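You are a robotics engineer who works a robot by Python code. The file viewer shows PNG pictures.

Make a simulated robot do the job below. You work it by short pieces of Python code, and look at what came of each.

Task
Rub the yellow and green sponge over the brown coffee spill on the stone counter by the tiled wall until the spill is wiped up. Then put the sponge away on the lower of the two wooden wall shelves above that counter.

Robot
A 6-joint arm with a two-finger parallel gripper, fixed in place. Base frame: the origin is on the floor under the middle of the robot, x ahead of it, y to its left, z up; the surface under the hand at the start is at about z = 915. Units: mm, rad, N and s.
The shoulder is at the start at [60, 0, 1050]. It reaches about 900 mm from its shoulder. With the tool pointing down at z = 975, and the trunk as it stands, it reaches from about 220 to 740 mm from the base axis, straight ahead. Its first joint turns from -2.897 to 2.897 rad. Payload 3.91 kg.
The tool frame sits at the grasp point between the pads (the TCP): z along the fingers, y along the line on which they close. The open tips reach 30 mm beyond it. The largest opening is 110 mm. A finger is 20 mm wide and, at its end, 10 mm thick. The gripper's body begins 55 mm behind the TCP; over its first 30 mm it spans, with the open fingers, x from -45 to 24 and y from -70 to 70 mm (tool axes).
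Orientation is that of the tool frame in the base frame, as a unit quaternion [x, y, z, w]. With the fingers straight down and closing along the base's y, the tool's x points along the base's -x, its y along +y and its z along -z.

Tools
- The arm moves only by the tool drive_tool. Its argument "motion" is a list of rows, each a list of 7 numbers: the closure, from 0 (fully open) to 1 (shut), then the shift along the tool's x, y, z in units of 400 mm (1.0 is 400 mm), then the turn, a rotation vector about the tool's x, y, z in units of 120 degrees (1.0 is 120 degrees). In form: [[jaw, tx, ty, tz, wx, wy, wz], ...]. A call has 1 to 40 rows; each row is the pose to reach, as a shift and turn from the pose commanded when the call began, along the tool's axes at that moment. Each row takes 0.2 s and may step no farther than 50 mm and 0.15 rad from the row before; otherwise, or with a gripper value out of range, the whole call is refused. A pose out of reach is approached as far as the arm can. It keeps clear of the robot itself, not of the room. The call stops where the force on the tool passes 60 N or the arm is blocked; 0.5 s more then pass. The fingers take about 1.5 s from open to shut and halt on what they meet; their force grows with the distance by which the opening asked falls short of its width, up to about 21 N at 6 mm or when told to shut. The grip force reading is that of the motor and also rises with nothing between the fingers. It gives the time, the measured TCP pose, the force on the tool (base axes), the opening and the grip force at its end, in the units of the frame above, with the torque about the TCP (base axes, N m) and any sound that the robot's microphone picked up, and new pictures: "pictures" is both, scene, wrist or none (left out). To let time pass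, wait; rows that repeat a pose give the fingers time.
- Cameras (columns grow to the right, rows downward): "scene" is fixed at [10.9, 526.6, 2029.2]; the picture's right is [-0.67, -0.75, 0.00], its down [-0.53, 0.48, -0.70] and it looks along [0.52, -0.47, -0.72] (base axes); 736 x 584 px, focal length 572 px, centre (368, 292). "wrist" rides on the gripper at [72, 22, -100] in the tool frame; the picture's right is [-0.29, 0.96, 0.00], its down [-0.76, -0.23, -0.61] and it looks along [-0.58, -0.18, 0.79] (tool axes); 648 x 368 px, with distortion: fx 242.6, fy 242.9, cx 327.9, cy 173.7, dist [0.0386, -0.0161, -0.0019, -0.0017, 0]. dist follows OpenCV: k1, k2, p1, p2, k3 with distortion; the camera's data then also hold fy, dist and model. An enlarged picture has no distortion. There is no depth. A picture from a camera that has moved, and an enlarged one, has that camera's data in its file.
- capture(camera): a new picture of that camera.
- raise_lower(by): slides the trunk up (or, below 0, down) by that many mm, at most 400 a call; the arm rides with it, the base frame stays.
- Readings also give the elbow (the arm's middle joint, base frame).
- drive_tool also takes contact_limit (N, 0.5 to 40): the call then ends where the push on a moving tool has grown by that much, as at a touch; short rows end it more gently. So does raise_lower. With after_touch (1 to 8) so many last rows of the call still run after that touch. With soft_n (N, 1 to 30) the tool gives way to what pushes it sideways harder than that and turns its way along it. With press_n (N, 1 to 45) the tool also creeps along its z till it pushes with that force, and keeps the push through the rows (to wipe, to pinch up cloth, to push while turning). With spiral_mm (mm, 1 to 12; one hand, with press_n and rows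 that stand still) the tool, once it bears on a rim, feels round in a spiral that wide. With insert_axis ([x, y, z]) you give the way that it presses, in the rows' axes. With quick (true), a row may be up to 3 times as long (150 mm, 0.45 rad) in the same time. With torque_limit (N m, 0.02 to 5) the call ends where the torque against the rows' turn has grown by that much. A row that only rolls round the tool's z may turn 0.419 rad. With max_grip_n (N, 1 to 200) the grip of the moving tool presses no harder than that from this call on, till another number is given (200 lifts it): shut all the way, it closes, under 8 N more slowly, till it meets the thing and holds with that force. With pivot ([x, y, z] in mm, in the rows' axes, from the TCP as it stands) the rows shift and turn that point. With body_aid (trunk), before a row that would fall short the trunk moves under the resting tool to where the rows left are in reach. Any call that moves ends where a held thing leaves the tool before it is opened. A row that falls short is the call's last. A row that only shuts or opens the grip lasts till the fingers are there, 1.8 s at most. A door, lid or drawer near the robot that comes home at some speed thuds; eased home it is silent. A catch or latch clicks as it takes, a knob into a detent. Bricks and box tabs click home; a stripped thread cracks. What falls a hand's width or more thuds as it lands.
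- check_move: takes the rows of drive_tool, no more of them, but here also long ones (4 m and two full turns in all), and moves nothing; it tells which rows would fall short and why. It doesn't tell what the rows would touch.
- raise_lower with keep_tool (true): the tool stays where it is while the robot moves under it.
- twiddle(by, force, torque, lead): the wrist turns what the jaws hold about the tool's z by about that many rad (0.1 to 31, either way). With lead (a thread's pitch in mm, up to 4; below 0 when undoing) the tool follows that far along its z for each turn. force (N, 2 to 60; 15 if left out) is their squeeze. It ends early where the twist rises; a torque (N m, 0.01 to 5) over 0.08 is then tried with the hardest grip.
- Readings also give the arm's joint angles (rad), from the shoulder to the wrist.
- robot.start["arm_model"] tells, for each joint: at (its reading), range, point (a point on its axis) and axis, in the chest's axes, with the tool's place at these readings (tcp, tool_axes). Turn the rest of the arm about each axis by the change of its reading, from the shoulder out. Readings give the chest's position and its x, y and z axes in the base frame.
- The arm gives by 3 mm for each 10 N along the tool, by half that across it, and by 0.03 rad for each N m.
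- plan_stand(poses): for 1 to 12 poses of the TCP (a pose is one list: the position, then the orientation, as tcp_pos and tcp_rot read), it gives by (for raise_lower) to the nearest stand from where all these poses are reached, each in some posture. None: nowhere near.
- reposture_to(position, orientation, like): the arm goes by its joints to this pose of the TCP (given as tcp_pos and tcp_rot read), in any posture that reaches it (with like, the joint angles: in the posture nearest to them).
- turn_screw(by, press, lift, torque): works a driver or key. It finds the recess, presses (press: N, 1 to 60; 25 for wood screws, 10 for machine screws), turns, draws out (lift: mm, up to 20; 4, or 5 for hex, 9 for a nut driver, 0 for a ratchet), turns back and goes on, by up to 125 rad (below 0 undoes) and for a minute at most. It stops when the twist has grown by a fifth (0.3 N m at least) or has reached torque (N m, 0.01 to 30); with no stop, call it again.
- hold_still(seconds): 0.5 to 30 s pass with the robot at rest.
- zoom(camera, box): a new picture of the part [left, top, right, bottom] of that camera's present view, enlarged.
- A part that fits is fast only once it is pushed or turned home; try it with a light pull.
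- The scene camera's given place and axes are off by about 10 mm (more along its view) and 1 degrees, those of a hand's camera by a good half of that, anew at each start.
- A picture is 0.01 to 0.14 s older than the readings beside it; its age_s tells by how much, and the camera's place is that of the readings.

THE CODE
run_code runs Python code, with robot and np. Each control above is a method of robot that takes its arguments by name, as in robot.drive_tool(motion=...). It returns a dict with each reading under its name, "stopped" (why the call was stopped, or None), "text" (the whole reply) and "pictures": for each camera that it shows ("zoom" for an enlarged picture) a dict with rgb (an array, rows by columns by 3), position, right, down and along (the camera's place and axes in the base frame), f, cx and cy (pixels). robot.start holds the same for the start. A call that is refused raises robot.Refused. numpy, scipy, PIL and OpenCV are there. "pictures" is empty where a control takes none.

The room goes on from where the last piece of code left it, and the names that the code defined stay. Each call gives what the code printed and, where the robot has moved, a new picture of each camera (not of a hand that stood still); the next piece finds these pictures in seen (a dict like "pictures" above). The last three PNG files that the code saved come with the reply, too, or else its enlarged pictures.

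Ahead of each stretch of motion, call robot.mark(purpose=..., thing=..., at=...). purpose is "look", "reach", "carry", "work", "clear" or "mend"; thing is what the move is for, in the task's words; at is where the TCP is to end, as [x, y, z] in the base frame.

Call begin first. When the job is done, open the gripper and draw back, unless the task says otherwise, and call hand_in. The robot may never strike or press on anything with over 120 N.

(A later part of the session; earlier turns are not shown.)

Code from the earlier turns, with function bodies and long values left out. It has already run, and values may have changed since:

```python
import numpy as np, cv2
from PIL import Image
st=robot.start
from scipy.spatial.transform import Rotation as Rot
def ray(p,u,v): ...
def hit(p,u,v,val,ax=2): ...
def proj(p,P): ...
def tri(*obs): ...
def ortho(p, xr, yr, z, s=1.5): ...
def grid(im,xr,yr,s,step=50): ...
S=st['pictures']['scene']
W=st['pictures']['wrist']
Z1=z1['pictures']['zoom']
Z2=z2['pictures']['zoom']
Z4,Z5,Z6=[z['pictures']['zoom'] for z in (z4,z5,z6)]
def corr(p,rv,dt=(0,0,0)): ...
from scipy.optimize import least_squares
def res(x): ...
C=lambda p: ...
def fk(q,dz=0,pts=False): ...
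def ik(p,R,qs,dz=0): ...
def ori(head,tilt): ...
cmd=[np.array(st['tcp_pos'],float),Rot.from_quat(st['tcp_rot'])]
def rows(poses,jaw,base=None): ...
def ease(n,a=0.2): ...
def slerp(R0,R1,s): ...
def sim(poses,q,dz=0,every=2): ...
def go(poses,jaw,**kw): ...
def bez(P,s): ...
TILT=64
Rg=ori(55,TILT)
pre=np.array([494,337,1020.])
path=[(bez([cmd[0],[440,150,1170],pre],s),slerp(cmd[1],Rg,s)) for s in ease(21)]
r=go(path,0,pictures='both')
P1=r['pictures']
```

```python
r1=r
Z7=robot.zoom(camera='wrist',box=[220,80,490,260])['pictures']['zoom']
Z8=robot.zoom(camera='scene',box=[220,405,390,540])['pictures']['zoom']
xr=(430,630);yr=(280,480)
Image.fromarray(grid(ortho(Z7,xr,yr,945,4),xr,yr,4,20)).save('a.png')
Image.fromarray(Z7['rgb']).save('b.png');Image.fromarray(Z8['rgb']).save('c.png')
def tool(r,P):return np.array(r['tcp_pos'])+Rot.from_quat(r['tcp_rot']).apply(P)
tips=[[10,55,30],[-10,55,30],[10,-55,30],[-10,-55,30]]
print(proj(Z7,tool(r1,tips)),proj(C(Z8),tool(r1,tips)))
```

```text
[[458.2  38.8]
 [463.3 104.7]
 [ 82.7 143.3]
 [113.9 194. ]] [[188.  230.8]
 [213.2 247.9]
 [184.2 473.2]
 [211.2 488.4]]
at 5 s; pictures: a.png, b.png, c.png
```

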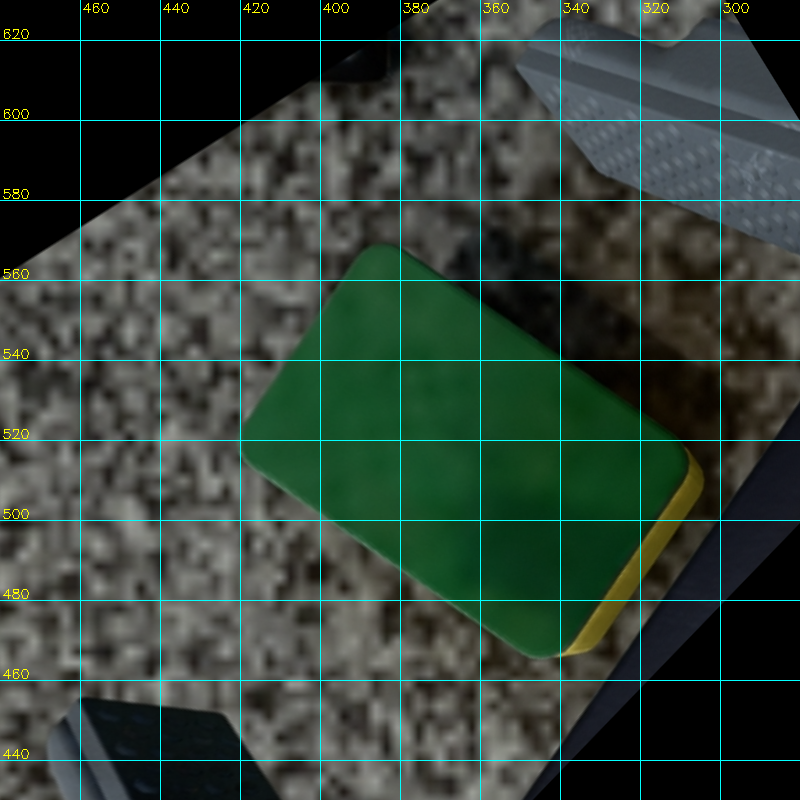

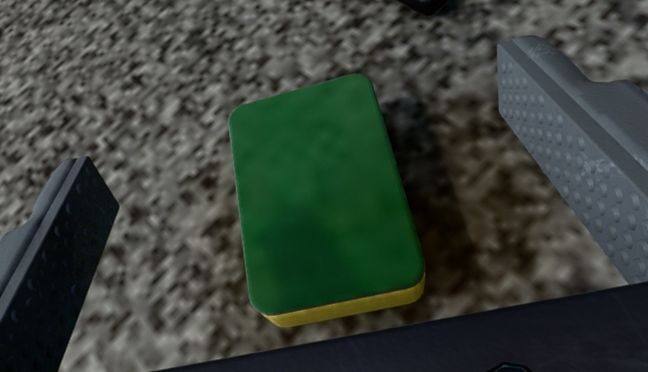

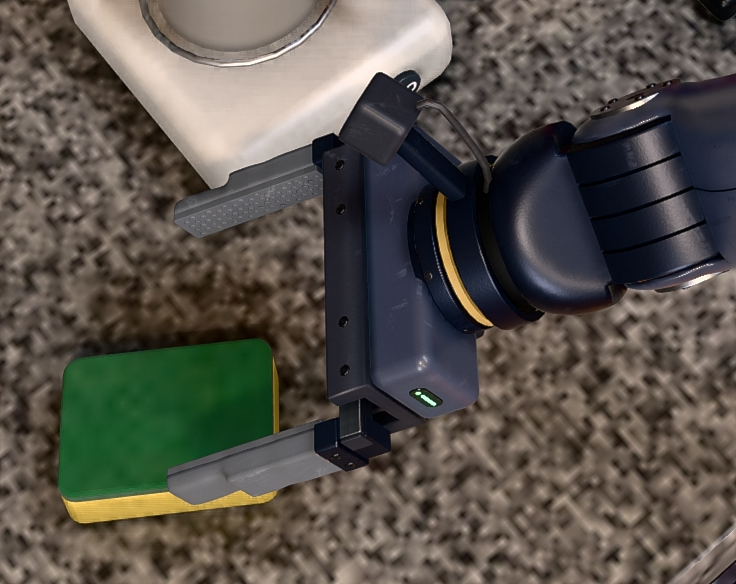

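```python
ZS=[robot.zoom(camera='scene',box=b)['pictures']['zoom'] for b in ([60,400,290,584],[200,400,430,584],[330,280,560,464])]
def matches(pa,pb,xr,yr,z=915,s=1.0,w=20,sr=32,step=25,th=0.62):
    A=cv2.cvtColor(ortho(pa,xr,yr,z,s),cv2.COLOR_RGB2GRAY).astype(np.float32);B=cv2.cvtColor(ortho(pb,xr,yr,z,s),cv2.COLOR_RGB2GRAY).astype(np.float32)
    hp=lambda I:cv2.GaussianBlur(I,(0,0),1.2)-cv2.GaussianBlur(I,(0,0),6)
    A2,B2=hp(A),hp(B);out=[]
    for i in range(w+sr,A.shape[0]-w-sr,step):
        for j in range(w+sr,A.shape[1]-w-sr,step):
            a=A[i-w:i+w+1,j-w:j+w+1]
            if a.min()<=3 or cv2.GaussianBlur(a,(0,0),5).std()>14:continue
            t=A2[i-w:i+w+1,j-w:j+w+1]
            if t.std()<6:continue
            m=cv2.matchTemplate(B2[i-w-sr:i+w+sr+1,j-w-sr:j+w+sr+1],t,cv2.TM_CCOEFF_NORMED)
            _,mx,_,(u,v)=cv2.minMaxLoc(m)
            if mx<th or min(u,v)==0 or max(u,v)==2*sr:continue
            du=0.5*(m[v,u-1]-m[v,u+1])/(m[v,u-1]-2*mx+m[v,u+1]);dv=0.5*(m[v-1,u]-m[v+1,u])/(m[v-1,u]-2*mx+m[v+1,u])
            Pa=[xr[1]-i/s,yr[1]-j/s,z];Pb=[xr[1]-(i+v+dv-sr)/s,yr[1]-(j+u+du-sr)/s,z]
            out.append((proj(pa,Pa)[0],proj(pb,Pb)[0]))
    return out
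Mt=[]
for pw,rr in ((W,st),(P1['wrist'],r1)):
    for ps in ZS+[S]:
        m=matches(pw,C(ps),(270,850),(-500,800));print(len(m))
        Mt+=[(pw,rr,ps,a,b) for a,b in m]
def CW(p,rr,x):
    R=Rot.from_quat(rr['tcp_rot']);return corr(p,R.apply(x[6:9]/1000),R.apply(x[9:12]))
def CS(p,x):return corr(p,x[:3]/1000,x[3:6])
def res(x):
    r=list(x[:3]/12)+list(x[3:6]/10)+list(x[6:9]/8)+list(x[9:12]/6)+[x[12]/3,x[13]/2,x[14]/2]
    tp=np.array(tips,float);tp[:,1]+=np.sign(tp[:,1])*x[13];tp[:,2]+=x[14]
    r+=list(((proj(CS(Z4,x),tool(st,[[0,60+x[13],30+x[14]],[0,-55-x[13],30+x[14]]]))-[[223,500],[410,357]])/4).ravel())
    r+=list(((proj(CS(Z8,x),tool(r1,tp[:3]))-[[176,222],[198,237],[168,470]])/3).ravel())
    r+=list(((proj(CW(Z7,r1,x),tool(r1,tp))-[[497,44],[500,112],[87,157],[119,207]])/3).ravel())
    cache={}
    for pw,rr,ps,a,b in Mt:
        if id(pw) not in cache:cache[id(pw)]=CW(pw,rr,x)
        if id(ps) not in cache:cache[id(ps)]=CS(ps,x)
        r+=list((hit(cache[id(pw)],*a,915+x[12])-hit(cache[id(ps)],*b,915+x[12]))[:2]/2)
    return np.array(r)
sol=least_squares(res,np.zeros(15),loss='soft_l1');X=sol.x
print(X,sol.fun[:33],np.percentile(abs(sol.fun[33:])*2,[50,90,99]))
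for h in (940,943,946):
    c=[hit(CS(Z1,X),u,v,h) for u,v in [(204,214),(516,180),(520,388),(194,424)]];print(h,np.mean(c,0),[round(np.linalg.norm(c[i]-c[(i+1)%4]),1) for i in range(4)])
    c=[hit(CW(Z7,r1,X),u,v,h) for u,v in [(369,69),(428,280),(252,318),(227,108)]];print(h,np.mean(c,0),[round(np.linalg.norm(c[i]-c[(i+1)%4]),1) for i in range(4)],np.degrees(np.arctan2(*((c[0]-c[1]+c[3]-c[2])[[1,0]]))))
Image.fromarray(ZS[2]['rgb']).save('a.png')
```

```text
15
38
127
182
code2:34: RuntimeWarning: overflow encountered in cast
  uv=proj(p,np.stack([X.ravel(),Y.ravel(),np.full(X.size,z)],1)).astype(np.float32)
103
74
3
103
[  9.6  18.6  10.1  21.7 -11.3   2.1  -0.8   7.2   3.4  -1.2  -4.8   4.4
   7.5   1.4  -4.3] [ 0.8  1.6  0.8  2.2 -1.1  0.2 -0.1  0.9  0.4 -0.2 -0.8  0.7  2.5  0.7
 -2.1 -1.6 -0.9 -0.7 -0.6 -1.3  1.2 -0.2  1.8 -0.2  3.2 -0.5 -0.2 -0.7
  0.5 -1.   0.1 -0.7  0.9] [ 0.6 19.  34.2]
940 [519.1 364.9 940. ] [np.float64(94.5), np.float64(64.5), np.float64(95.0), np.float64(64.2)]
940 [516.8 372.6 940. ] [np.float64(99.1), np.float64(66.5), np.float64(100.4), np.float64(67.7)] 55.10634088445376
943 [517.8 365.4 943. ] [np.float64(94.3), np.float64(64.4), np.float64(94.7), np.float64(64.1)]
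943 [516.1 371.2 943. ] [np.float64(97.5), np.float64(65.4), np.float64(98.7), np.float64(66.6)] 55.1063408844538
946 [516.5 365.8 946. ] [np.float64(94.0), np.float64(64.2), np.float64(94.4), np.float64(63.9)]
946 [515.4 369.7 946. ] [np.float64(95.9), np.float64(64.4), np.float64(97.1), np.float64(65.5)] 55.106340884453786
at 5 s; pictures: a.png
```

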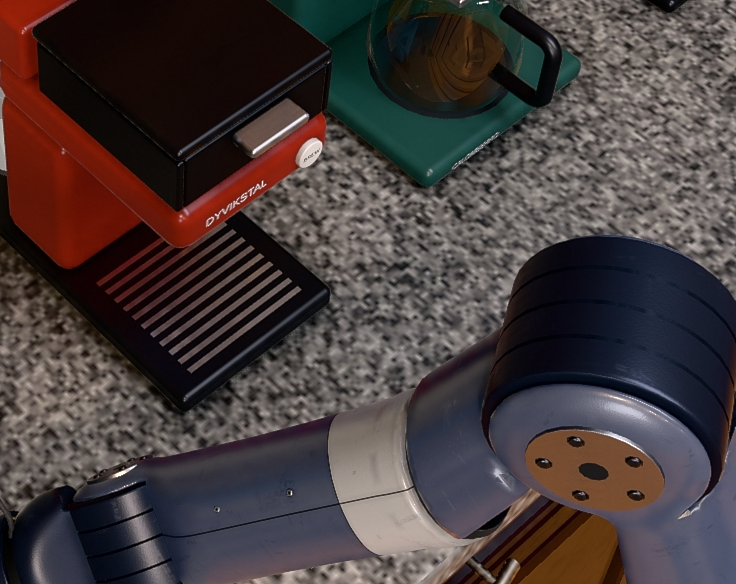

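```python
e=np.linalg.norm(sol.fun[33:].reshape(-1,2),axis=1)*2
Mall=Mt;Mt=[m for m,k in zip(Mall,e) if k<3][::3];print(len(Mall),(e<3).sum())
lines=[(Z6,(254,386),Z5,(604,279),1),(S,(340,575),S,(690,258),1),(Z6,(145,0),Z6,(286,507),2),(Z6,(345,216),Z6,(680,84),1)]
def res2(x,wl=1):
    r=res(x);r[13]*=0.5;r[14]*=0.4;r[33:]*=1.5
    ex=[]
    for pa,a,pb,b,ax in lines:
        n=np.cross(ray(CS(pa,x),*a)[1],ray(CS(pb,x),*b)[1]);ex.append(wl*n[ax]/np.linalg.norm(n)/0.004)
    for a,b in zip([(204,214),(516,180),(520,388),(194,424)],[(369,69),(428,280),(252,318),(227,108)]):
        ex+=list((hit(CS(Z1,x),*a,945+x[15])-hit(CW(Z7,r1,x),*b,945+x[15]))[:2]/1.5)
    return np.r_[r[:33],ex,r[33:]]
for wl in (0,1):
    s2=least_squares(res2,np.r_[X[:15],0],loss='soft_l1',args=(wl,));X2=s2.x
    print(X2,'\n',s2.fun[:45],np.percentile(abs(s2.fun[45:])*2/1.5,[50,90,99]))
    print('sd',np.sqrt(np.diag(np.linalg.inv(s2.jac.T@s2.jac))))
    h=945+X2[15]
    c=[hit(CW(Z7,r1,X2),u,v,h) for u,v in [(369,69),(428,280),(252,318),(227,108)]];print(h,np.mean(c,0),[round(float(np.linalg.norm(c[i]-c[(i+1)%4])),1) for i in range(4)])
    # sponge thickness: near long side in the scene zoom
    n=np.array([-np.sin(np.radians(55)),np.cos(np.radians(55)),0]);top=hit(CS(Z1,X2),360,398,h);o,d=ray(CS(Z1,X2),370,446)
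    print('bottom z',(o+d*((top-o)@n)/(d@n))[2])
```

```text
645 461
[ 11.8   6.8  16.    3.1 -11.4   4.3   1.6   1.5   0.3  -1.   -5.2   7.4
   1.2   1.   -2.2   1.4] 
 [ 1.   0.6  1.3  0.3 -1.1  0.4  0.2  0.2  0.  -0.2 -0.9  1.2  0.4  0.2
 -0.4 -2.7 -1.3 -2.2 -0.4 -0.9 -0.5  0.2  0.2 -0.3 -0.4 -0.1 -0.4 -0.4
  0.4 -0.5 -0.6 -0.3  0.3  0.  -0.   0.   0.  -0.5 -0.  -0.1 -0.5 -0.6
  0.1 -0.6 -0.3] [0.3 0.7 1. ]
sd [2.4 2.6 1.5 3.4 2.4 2.5 1.5 1.9 1.5 0.9 0.5 1.3 1.4 0.6 1.1 1.7]
946.4107801972432 [515.5 370.3 946.4] [94.5, 63.7, 95.7, 64.7]
bottom z 911.2578735442319
[10.1  6.8 15.7  3.5 -9.9  3.   2.2  1.3  0.1 -0.9 -5.1  7.   1.7  1.
 -2.4  1.7] 
 [ 0.8  0.6  1.3  0.3 -1.   0.3  0.3  0.2  0.  -0.1 -0.8  1.2  0.6  0.3
 -0.5 -2.6 -1.5 -2.  -0.5 -0.9 -0.5  0.2  0.2 -0.3 -0.3 -0.1 -0.3 -0.4
  0.4 -0.5 -0.6 -0.3  0.2  0.1 -1.3  1.   1.3 -0.5 -0.  -0.  -0.5 -0.5
  0.1 -0.6 -0.3] [0.3 0.7 1. ]
sd [2.1 2.6 1.5 3.3 2.2 2.3 1.4 1.9 1.4 0.9 0.5 1.2 1.4 0.6 1.1 1.7]
946.6906427551487 [515.3 369.9 946.7] [94.5, 63.7, 95.6, 64.6]
bottom z 911.6637178085323
at 5 s; pictures: none, as the robot has not moved
```

```python
X=X2;C=lambda p:CS(p,X)
print('wall',[hit(C(S),u,v,916) for u,v in [(25,455),(180,364),(245,325),(300,293),(375,250),(480,187)]])
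spill=np.array([hit(C(Z2),u,v,916) for u,v in [(220,318),(260,232),(300,175),(335,163),(430,186),(500,262),(497,320),(480,372),(380,440),(285,342)]]);print(spill)
print('tray',hit(C(ZS[2]),184,412,916),hit(C(ZS[2]),330,303,916))
for wx in (945,955,965):
    b=[hit(C(Z6),u,v,wx,0) for u,v in [(345,216),(465,171),(575,127),(680,84)]]
    h=np.mean([q[2] for q in b]);print(wx,b)
    f=[hit(C(Z6),u,v,h) for u,v in [(254,386),(500,270),(735,160)]];print(' front',f)
    fx=np.mean([q[0] for q in f])
    print(' under',hit(C(Z6),262,413,fx,0),'upper',hit(C(Z6),175,109,fx,0))
    print(' mugs',hit(C(Z6),277,320,h),hit(C(Z6),509,210,h))
print('machine',tri((C(S),427,328),(CW(W,st,X),353,171)))
xr=(250,750);yr=(-200,500)
Image.fromarray(grid(ortho(C(S),xr,yr,916,1.5),xr,yr,1.5)).save('a.png')
```

```text
wall [array([939. , 684.9, 916. ]), array([938.7, 320.8, 916. ]), array([940.9, 135.6, 916. ]), array([940. , -37.5, 916. ]), array([ 936.5, -303.6,  916. ]), array([ 940.8, -764.4,  916. ])]
[[460.1 120.2 916. ]
 [474.1  91.1 916. ]
 [480.8  68.1 916. ]
 [476.6  56.8 916. ]
 [450.7  39.5 916. ]
 [416.9  41.3 916. ]
 [403.3  55.8 916. ]
 [394.1  71.9 916. ]
 [397.9 110.2 916. ]
 [440.8 110.4 916. ]]
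tray [516.8  29.8 916. ] [ 515.  -115.5  916. ]
945 [array([ 945. ,   29.5, 1447.8]), array([ 945. , -137.9, 1444. ]), array([ 945. , -313. , 1443.6]), array([ 945. , -502.8, 1444.6])]
 front [array([ 748.3,  253.5, 1445. ]), array([ 749.8,  -35.7, 1445. ]), array([ 750.3, -398.5, 1445. ])]
 under [ 749.4  252.8 1411.5] upper [ 749.4  253.8 1703.1]
 mugs [ 825.   185.4 1445. ] [ 838.6 -119.4 1445. ]
955 [array([ 955. ,   24.2, 1441.5]), array([ 955. , -144.9, 1437.7]), array([ 955. , -321.9, 1437.3]), array([ 955. , -513.8, 1438.3])]
 front [array([ 756.2,  250.7, 1438.7]), array([ 757.7,  -41.6, 1438.7]), array([ 758.2, -408.4, 1438.7])]
 under [ 757.3  249.9 1404.8] upper [ 757.3  250.9 1699.6]
 mugs [ 833.7  181.8 1438.7] [ 847.4 -126.3 1438.7]
965 [array([ 965. ,   19. , 1435.3]), array([ 965. , -152. , 1431.4]), array([ 965. , -330.9, 1431. ]), array([ 965. , -524.8, 1432. ])]
 front [array([ 764. ,  247.9, 1432.4]), array([ 765.6,  -47.5, 1432.4]), array([ 766.1, -418.2, 1432.4])]
 under [ 765.2  247.1 1398.2] upper [ 765.2  248.1 1696. ]
 mugs [ 842.4  178.3 1432.4] [ 856.3 -133.1 1432.4]
machine (array([ 524.4,  -85.2, 1106.5]), [0.816352213099335, 0.8163522130996865])
at 5 s; pictures: a.png
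```

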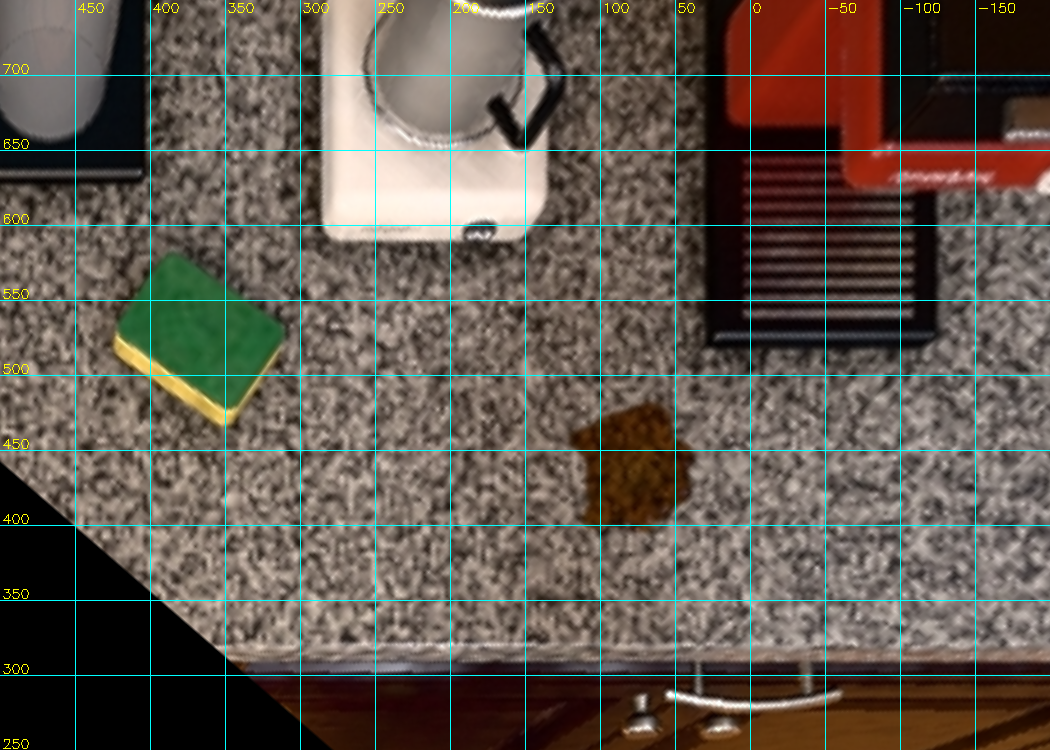

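```python
off=np.array([1.5,0.8,-1.0])
g=np.array([503.8,353.5,944.5])+off
robot.mark(purpose='reach',thing='yellow and green sponge',at=[504,354,944])
ss=ease(7,0.3)
path=[(bez([cmd[0],g+[0,0,35],g],s),Rg) for s in ss]
r=go(path+[(g,Rg)],list(0.2*ss)+[1],pictures='both')
r2=r;P2=r['pictures']
Z9=robot.zoom(camera='scene',box=[220,430,380,557])['pictures']['zoom']
```

```text
time: 9.2
tcp_pos: [503.0, 353.1, 946.8]
tcp_rot: [0.753, 0.391, 0.471, -0.243]
contact_force: [0.5, 0.1, 6.9]
wrist_torque: [0.0, -0.01, 0.0]
finger_gap: 26.0
gripper_force: 18.7
joint angles: [-0.539, 0.766, 0.0, 1.785, 2.452, 0.611, 0.4]
elbow: [256.1, 118.7, 1333.1]
joints allow a turn about the tool's z of: [2.618, -3.316]
trunk travel left (down, up): [-490.0, 100.0]
chest position: [0.5, 1.3, 1049.6]
chest axes: [[1.0, 0.0, -0.0003], [0.0, 1.0, -0.0008], [0.0003, 0.0008, 1.0]]
at 9 s; pictures: scene, wrist, 106_zoom.png
```

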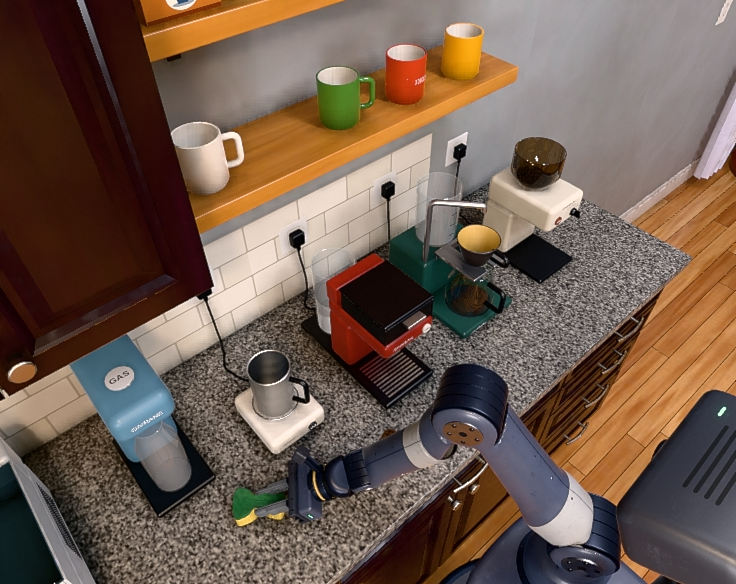

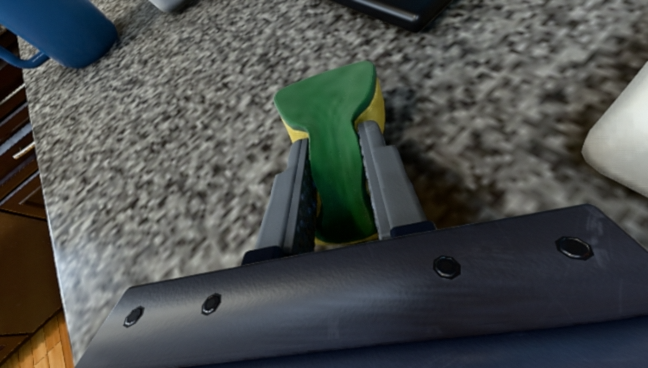

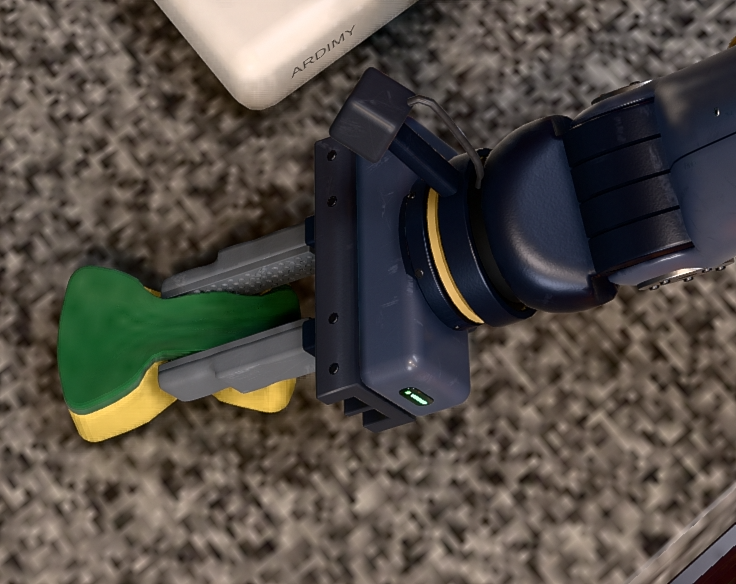

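```python
JAW=1-41/110
HD=50;Rw=ori(HD,TILT)
fw=np.array([np.cos(np.radians(HD)),np.sin(np.radians(HD)),0]);rt=np.array([fw[1],-fw[0],0])
sc=np.array([438,80,0.])
print((spill-sc)@fw,(spill-sc)@rt)
def wp(f,s,z):return sc+(f-20)*fw+s*rt+[0,0,z]+off
end=wp(5,-75,958)
robot.mark(purpose='carry',thing='yellow and green sponge',at=[float(v) for v in np.round(end)])
p0=cmd[0].copy()
path=[(bez([p0,p0+[0,0,70],end+[10,40,45],end],s),slerp(Rg,Rw,s)) for s in ease(13,0.15)]
print(robot.check_move(motion=rows(path,JAW))['text'])
r=go(path,JAW,pictures='both');r3=r;P3=r['pictures']
Z10=robot.zoom(camera='scene',box=[310,400,470,527])['pictures']['zoom']
```

```text
[ 45.   31.7  18.4   7.  -22.8 -43.2 -40.9 -34.4  -2.6  25.1] [ -8.9  20.5  40.4  44.5  35.8   8.7 -11.1 -28.4 -50.1 -17.4]
every row is in reach
time: 12.9
tcp_pos: [371.8, 116.1, 957.3]
tcp_rot: [0.768, 0.358, 0.481, -0.225]
contact_force: [0.0, -0.9, 0.0]
wrist_torque: [0.0, -0.04, 0.0]
finger_gap: 43.3
gripper_force: 6.8
joint angles: [0.131, 0.513, 0.0, 2.412, 2.03, 1.014, 0.218]
elbow: [212.9, -19.1, 1381.8]
joints allow a turn about the tool's z of: [2.793, -3.142]
trunk travel left (down, up): [-490.0, 100.0]
chest position: [0.6, 0.8, 1048.9]
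chest axes: [[1.0, 0.0, -0.0004], [0.0, 1.0, -0.0004], [0.0004, 0.0004, 1.0]]
at 13 s; pictures: scene, wrist, 110_zoom.png
```

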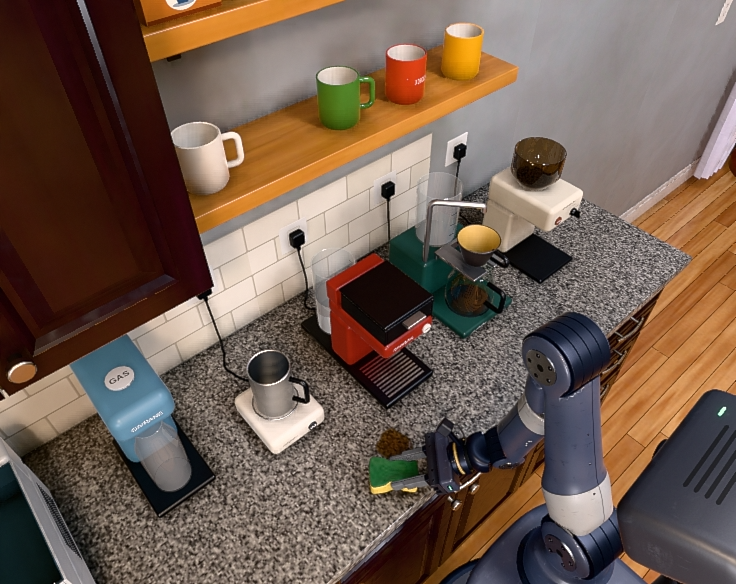

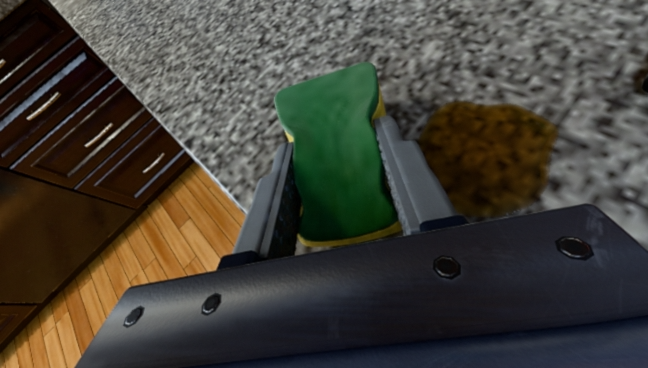

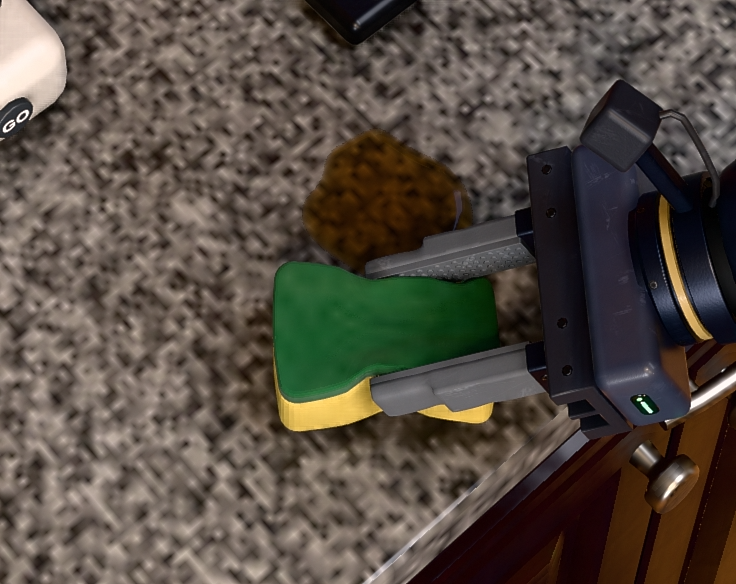

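```python
sp=np.array([hit(C(Z10),u,v,916) for u,v in [(304,212),(328,160),(375,130),(430,158),(468,195),(470,225),(330,255)]]);print((sp-sc)@fw,(sp-sc)@rt)
sp=np.array([hit(CW(P3['wrist'],r3,X),u,v,916) for u,v in [(422,132),(440,103),(510,104),(556,130),(545,185),(500,215)]]);print((sp-sc)@fw,(sp-sc)@rt)
robot.mark(purpose='work',thing='brown coffee spill',at=[float(v) for v in np.round(wp(5,-75,942))])
path=[(wp(5,-75,z),Rw) for z in (953,949,946,943.5,941.5)]
r=go(path,JAW,contact_limit=7,pictures='both')
Z11=robot.zoom(camera='scene',box=[340,420,460,515])['pictures']['zoom']
```

```text
[ 39.1  27.    4.1 -21.3 -38.  -37.9  27.6] [  3.1  30.   45.6  30.2  10.6  -4.8 -18.9]
[ 22.5  41.4  26.3   1.8 -27.8 -38.8] [-20.4  -3.2  33.3  46.4  27.    1.1]
time: 14.7
tcp_pos: [372.1, 116.3, 944.4]
tcp_rot: [0.767, 0.359, 0.481, -0.227]
contact_force: [-0.5, -0.7, 3.4]
wrist_torque: [0.01, -0.04, -0.01]
finger_gap: 43.7
gripper_force: 8.5
joint angles: [0.129, 0.585, 0.0, 2.41, 2.07, 1.047, 0.145]
elbow: [233.3, -22.3, 1372.2]
joints allow a turn about the tool's z of: [2.793, -3.142]
trunk travel left (down, up): [-490.0, 100.0]
chest position: [0.5, 0.8, 1048.9]
chest axes: [[1.0, 0.0, -0.0003], [0.0, 1.0, -0.0004], [0.0003, 0.0004, 1.0]]
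stopped in row 5: the force on the tool changed by as much as was asked; the commanded pose now lies on the row's line, as far along as the tool got
at 15 s; pictures: scene, wrist, 113_zoom.png
```

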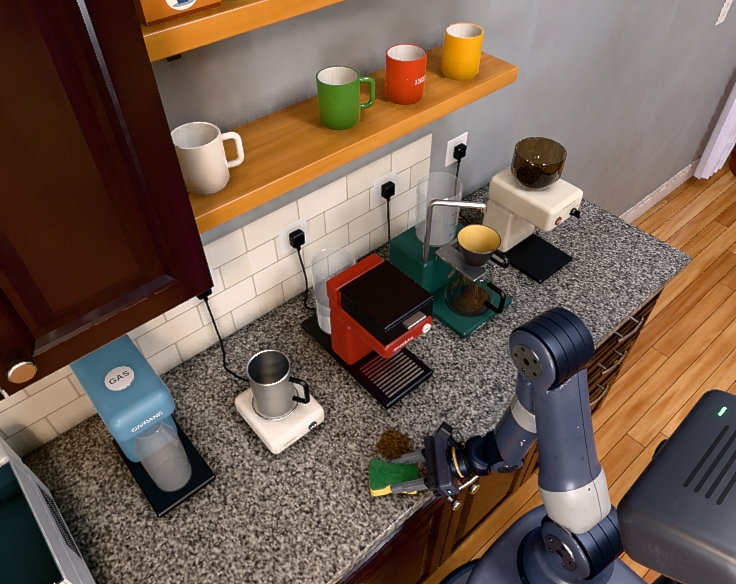

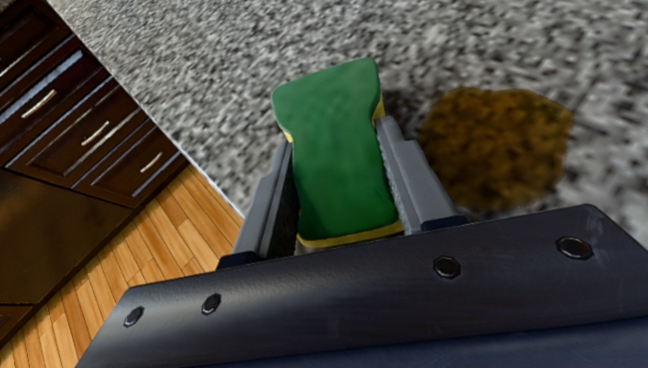

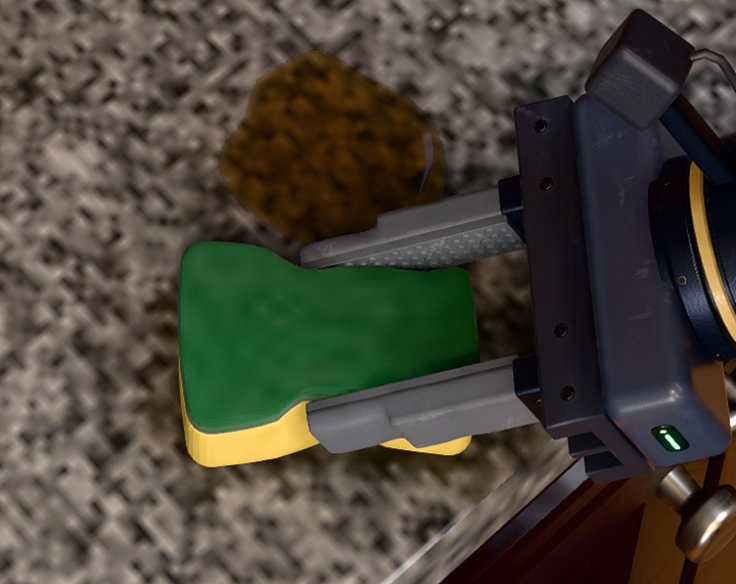

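```python
def strokes(way,z,step=20):
    out=[]
    for (f0,s0),(f1,s1) in zip(way,way[1:]):
        n=max(2,int(np.ceil(np.hypot(f1-f0,s1-s0)/step))+1)
        for u in ease(n,0.15):out.append((wp(f0+(f1-f0)*u,s0+(s1-s0)*u,z),Rw))
    return out
cmd[0]=wp(5,-75,944.4);cmd[1]=Rw
way=[(5,-75),(3,40),(-8,-45),(-5,40),(15,-45),(15,40),(3,-80)]
path=strokes(way,944.4);print(len(path))
down=[float(v) for v in Rw.inv().apply([0,0,-1])]
print(robot.check_move(motion=rows(path,JAW))['text'])
robot.mark(purpose='work',thing='brown coffee spill',at=[float(v) for v in np.round(path[-1][0])])
r=go(path,JAW,press_n=6,insert_axis=down,pictures='both');r4=r
Z12=robot.zoom(camera='scene',box=[320,390,480,517])['pictures']['zoom']
```

```text
39
every row is in reach
time: 23.0
tcp_pos: [367.7, 117.8, 943.2]
tcp_rot: [0.768, 0.358, 0.482, -0.221]
contact_force: [3.0, -1.3, 4.7]
wrist_torque: [0.01, -0.09, 0.01]
finger_gap: 43.7
gripper_force: 9.0
joint angles: [0.12, 0.59, 0.0, 2.428, 2.098, 1.054, 0.112]
elbow: [236.1, -19.0, 1366.6]
joints allow a turn about the tool's z of: [2.793, -2.967]
trunk travel left (down, up): [-490.0, 100.0]
chest position: [0.6, 0.7, 1048.9]
chest axes: [[1.0, 0.0, -0.0004], [0.0, 1.0, -0.0003], [0.0004, 0.0003, 1.0]]
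at 23 s; pictures: scene, wrist, 117_zoom.png
```

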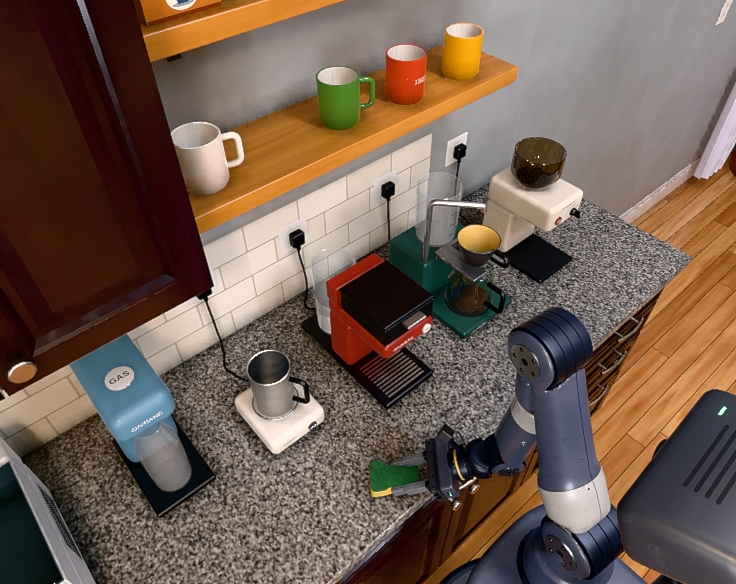

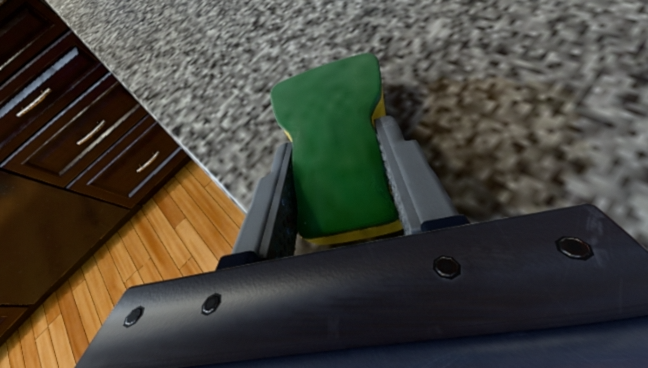

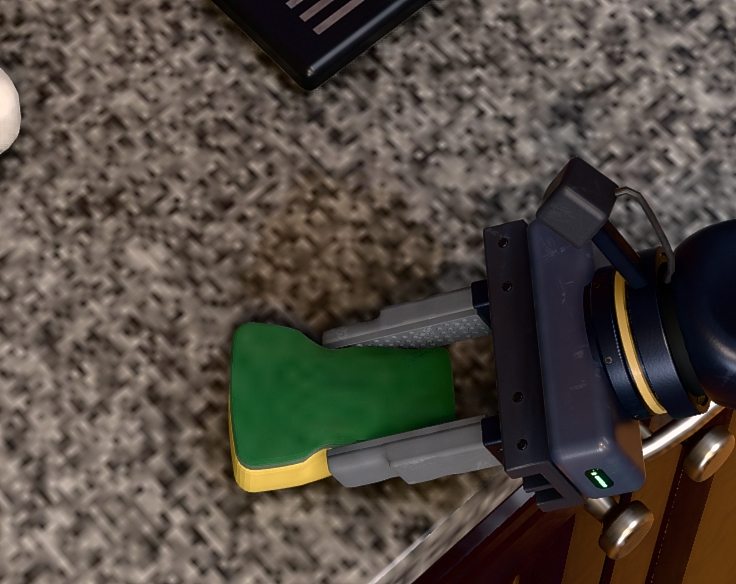

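```python
def tint(p,name,xr=(320,560),yr=(-40,200),s=3):
    im=ortho(p,xr,yr,916,s).astype(np.float32)
    b=cv2.GaussianBlur(im,(0,0),7)
    t=np.log((b[...,0]+1)/(b[...,2]+1))
    v=cv2.applyColorMap(np.clip((t+0.05)/0.8*255,0,255).astype(np.uint8),cv2.COLORMAP_JET)[...,::-1]
    Image.fromarray(np.hstack([im.astype(np.uint8),grid(np.ascontiguousarray(v),xr,yr,s,40)])).save(name)
    print([round(float(t[int((xr[1]-q[0])*s),int((yr[1]-q[1])*s)]),2) for q in (sc,sc+25*rt,sc+25*fw,sc-25*fw,sc+90*fw,sc+70*rt)])
tint(C(Z12),'a.png')
cmd[0]=wp(3,-80,944.4);cmd[1]=Rw
way=[(3,-80),(8,40),(18,-40),(22,38),(5,-40),(-6,38),(3,-80)]
path=strokes(way,944.4);print(len(path))
robot.mark(purpose='work',thing='brown coffee spill',at=[float(v) for v in np.round(path[-1][0])])
r=go(path,JAW,press_n=7.5,insert_axis=down,pictures='both');r5=r
Z13=robot.zoom(camera='scene',box=[320,390,480,517])['pictures']['zoom']
tint(C(Z13),'b.png');Image.fromarray(Z13['rgb']).save('c.png')
```

```text
[0.43, 0.39, 0.49, 0.48, 0.2, 0.26]
36
time: 30.6
tcp_pos: [368.3, 117.4, 940.4]
tcp_rot: [0.768, 0.357, 0.485, -0.221]
contact_force: [3.1, -2.8, 7.1]
wrist_torque: [0.01, -0.16, -0.07]
finger_gap: 43.4
gripper_force: 9.4
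joint angles: [0.122, 0.611, 0.0, 2.428, 2.114, 1.068, 0.089]
elbow: [240.6, -19.7, 1365.5]
joints allow a turn about the tool's z of: [2.793, -2.967]
trunk travel left (down, up): [-490.0, 100.0]
chest position: [0.6, 0.6, 1049.0]
chest axes: [[1.0, 0.0, -0.0004], [0.0, 1.0, -0.0002], [0.0004, 0.0002, 1.0]]
[0.38, 0.34, 0.41, 0.41, 0.2, 0.26]
at 31 s; pictures: scene, wrist, a.png, b.png, c.png
```

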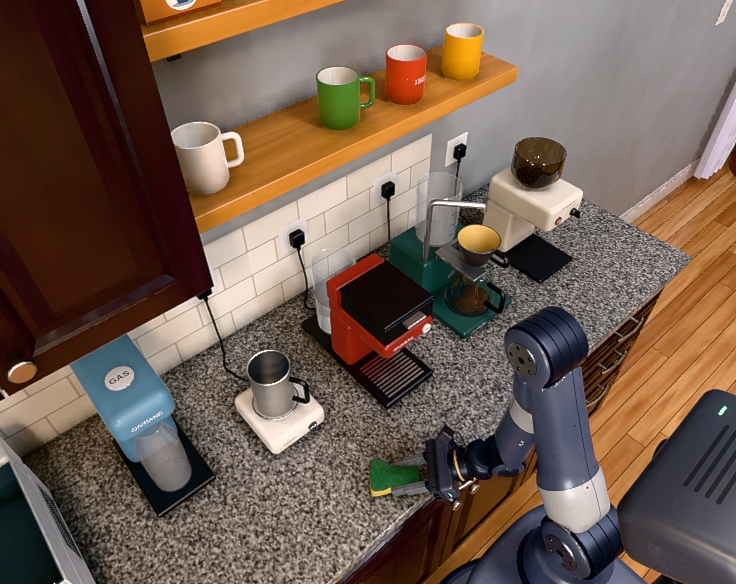

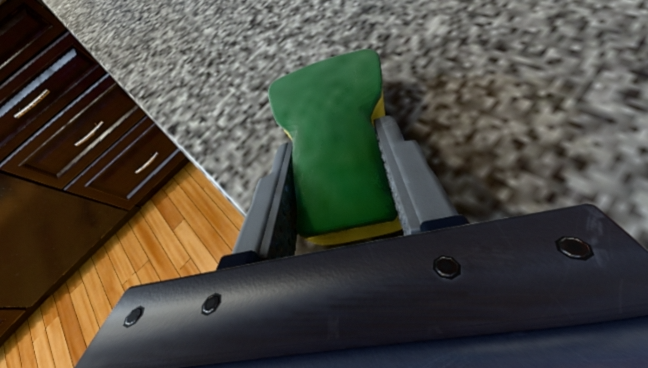

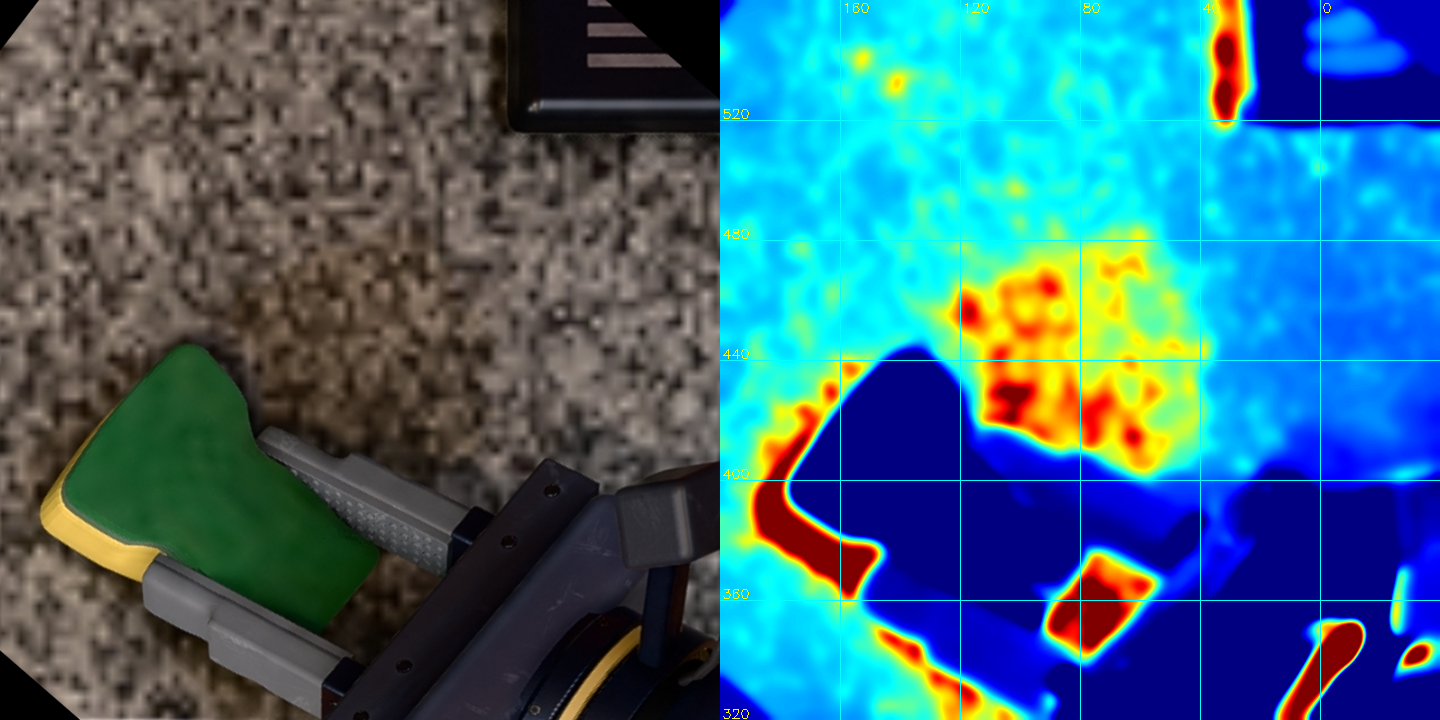

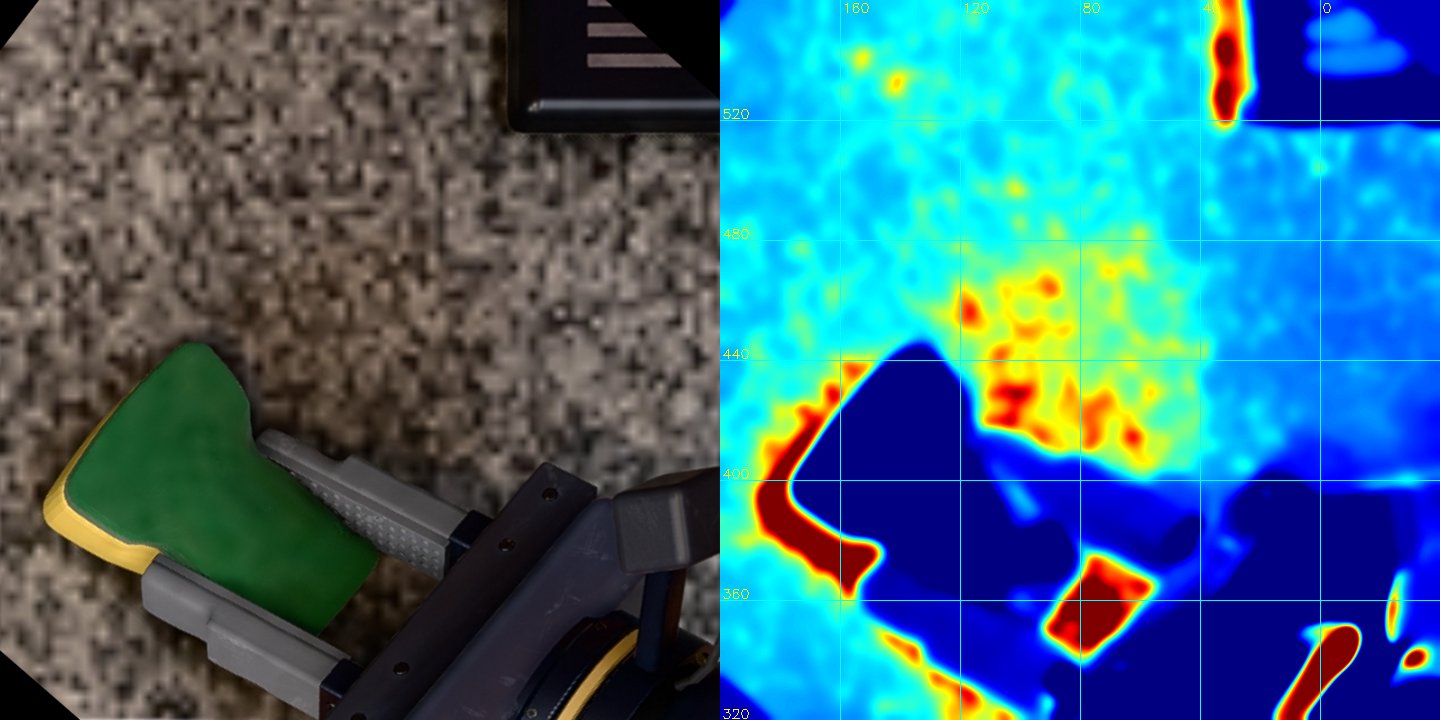

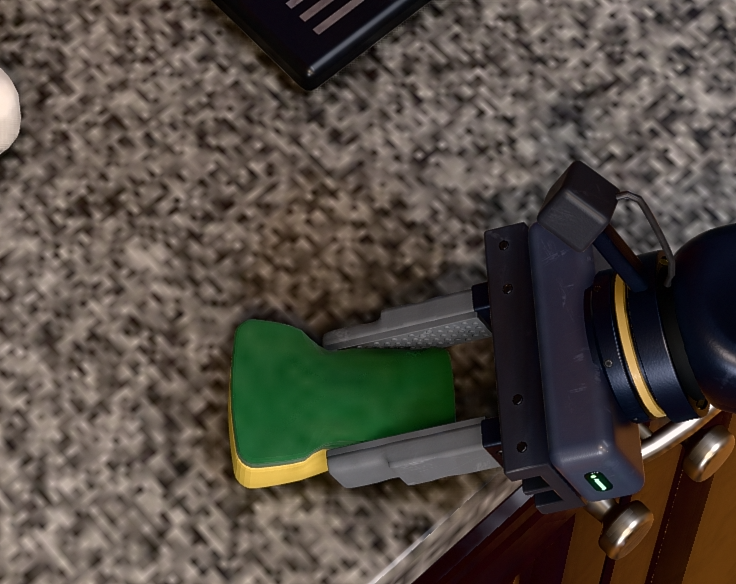

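```python
Z14=robot.zoom(camera='scene',box=[345,405,445,490])['pictures']['zoom']
tint(C(Z14),'x.png')
Z15=robot.zoom(camera='wrist',box=[370,40,648,230])['pictures']['zoom']
tint(C(Z11),'a.png');tint(C(Z2),'x.png')
Image.fromarray(np.vstack([np.array(Image.open('x.png')),np.array(Image.open('a.png'))])).resize((1080,1080)).save('a.png')
Image.fromarray(Z14['rgb']).save('b.png');Image.fromarray(Z15['rgb']).save('c.png')
```

```text
[0.38, 0.34, 0.42, 0.42, 0.2, 0.26]
[2.8, 2.48, 2.61, 2.47, 0.19, 0.22]
[2.39, 2.99, 2.85, 2.84, 0.21, 0.26]
at 31 s; pictures: a.png, b.png, c.png
```

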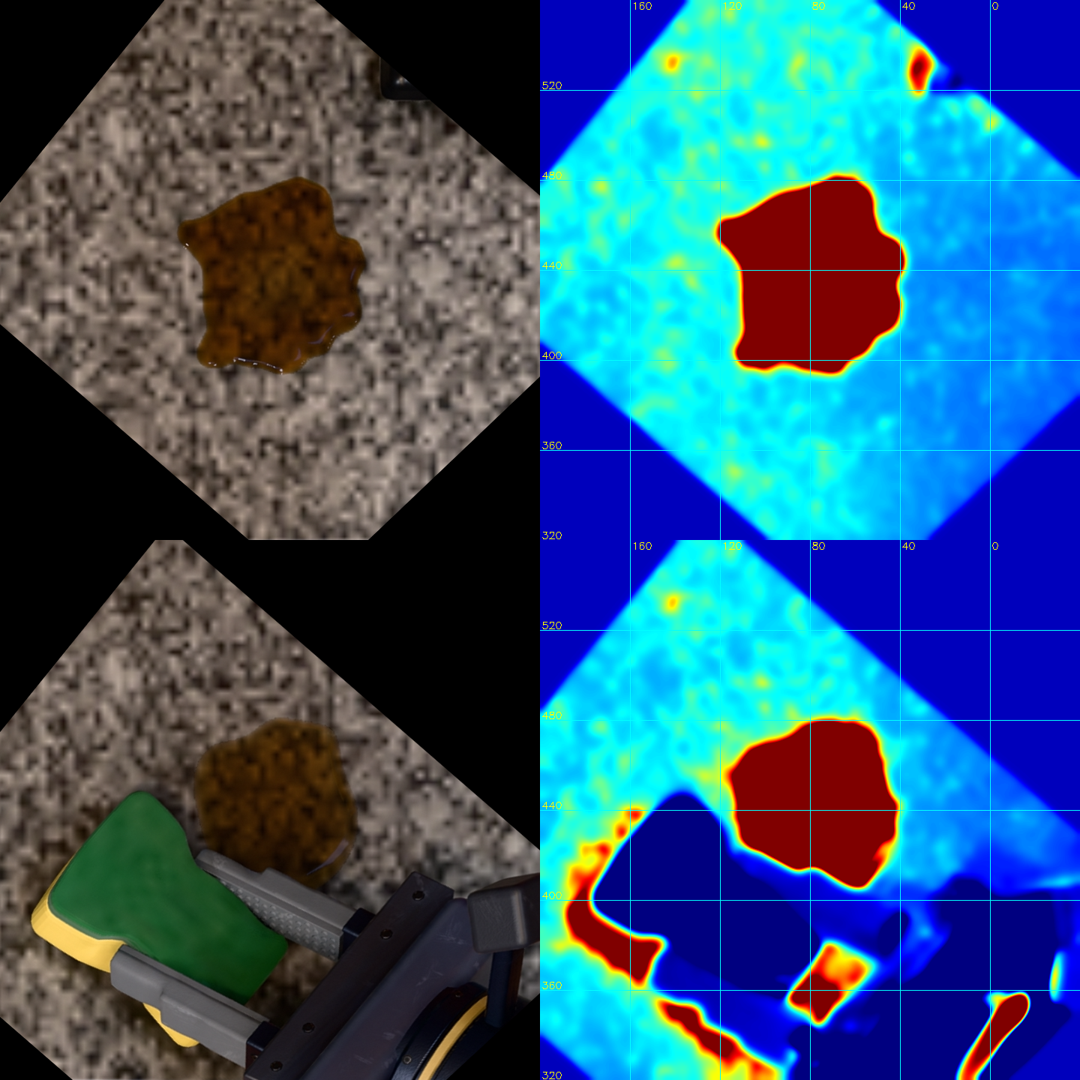

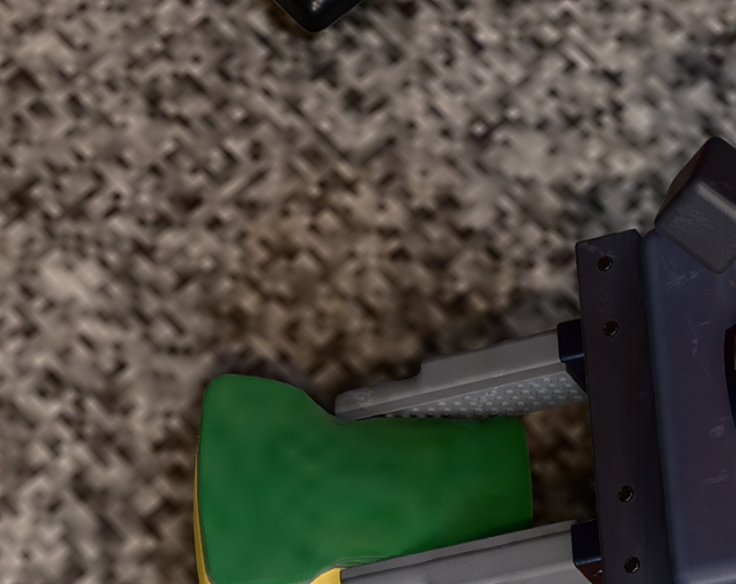

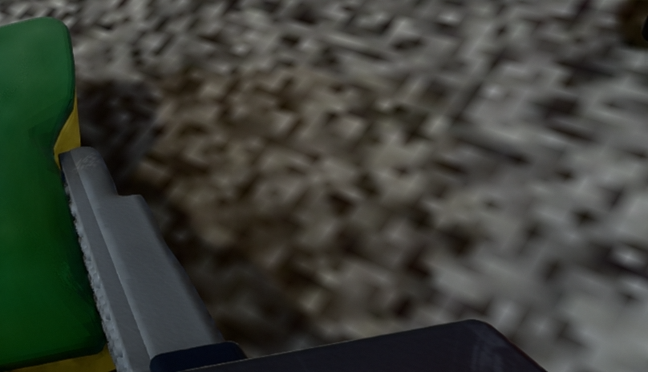

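```python
def scrub(fs,z,s0=-80,f0=3,lo=-42,hi=38,end=(3,-80)):
    way=[(f0,s0)]+[(f,hi if i%2==0 else lo) for i,f in enumerate(fs)]+[end]
    out=[]
    for (fa,sa),(fb,sb) in zip(way,way[1:]):
        n=3 if abs(sb-sa)<95 else 4
        for u in ([.28,.72,1] if n==3 else [.2,.5,.8,1]):out.append((wp(fa+(fb-fa)*u,sa+(sb-sa)*u,z),Rw))
    return out
cmd[0]=wp(3,-80,944.4);cmd[1]=Rw
path=scrub([-12,-12,-5,0,8,16,24,28,20,10,0],944.4);print(len(path))
robot.mark(purpose='work',thing='brown coffee spill',at=[float(v) for v in np.round(path[-1][0])])
r=go(path,JAW,press_n=7.5,insert_axis=down,pictures='both');r6=r
Z16=robot.zoom(camera='scene',box=[320,390,480,517])['pictures']['zoom']
tint(C(Z16),'b.png');Image.fromarray(Z16['rgb']).save('c.png')
```

```text
38
time: 38.6
tcp_pos: [367.7, 116.8, 937.7]
tcp_rot: [0.768, 0.356, 0.485, -0.222]
contact_force: [0.7, -3.9, 8.5]
wrist_torque: [0.0, -0.02, 0.0]
finger_gap: 43.4
gripper_force: 8.8
joint angles: [0.126, 0.623, 0.0, 2.426, 2.112, 1.073, 0.084]
elbow: [245.2, -23.5, 1363.6]
joints allow a turn about the tool's z of: [2.793, -2.967]
trunk travel left (down, up): [-490.0, 100.0]
chest position: [0.6, 0.6, 1048.9]
chest axes: [[1.0, -0.0001, -0.0003], [0.0001, 1.0, -0.0002], [0.0003, 0.0002, 1.0]]
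[0.33, 0.3, 0.37, 0.37, 0.2, 0.26]
at 39 s; pictures: scene, wrist, b.png, c.png
```

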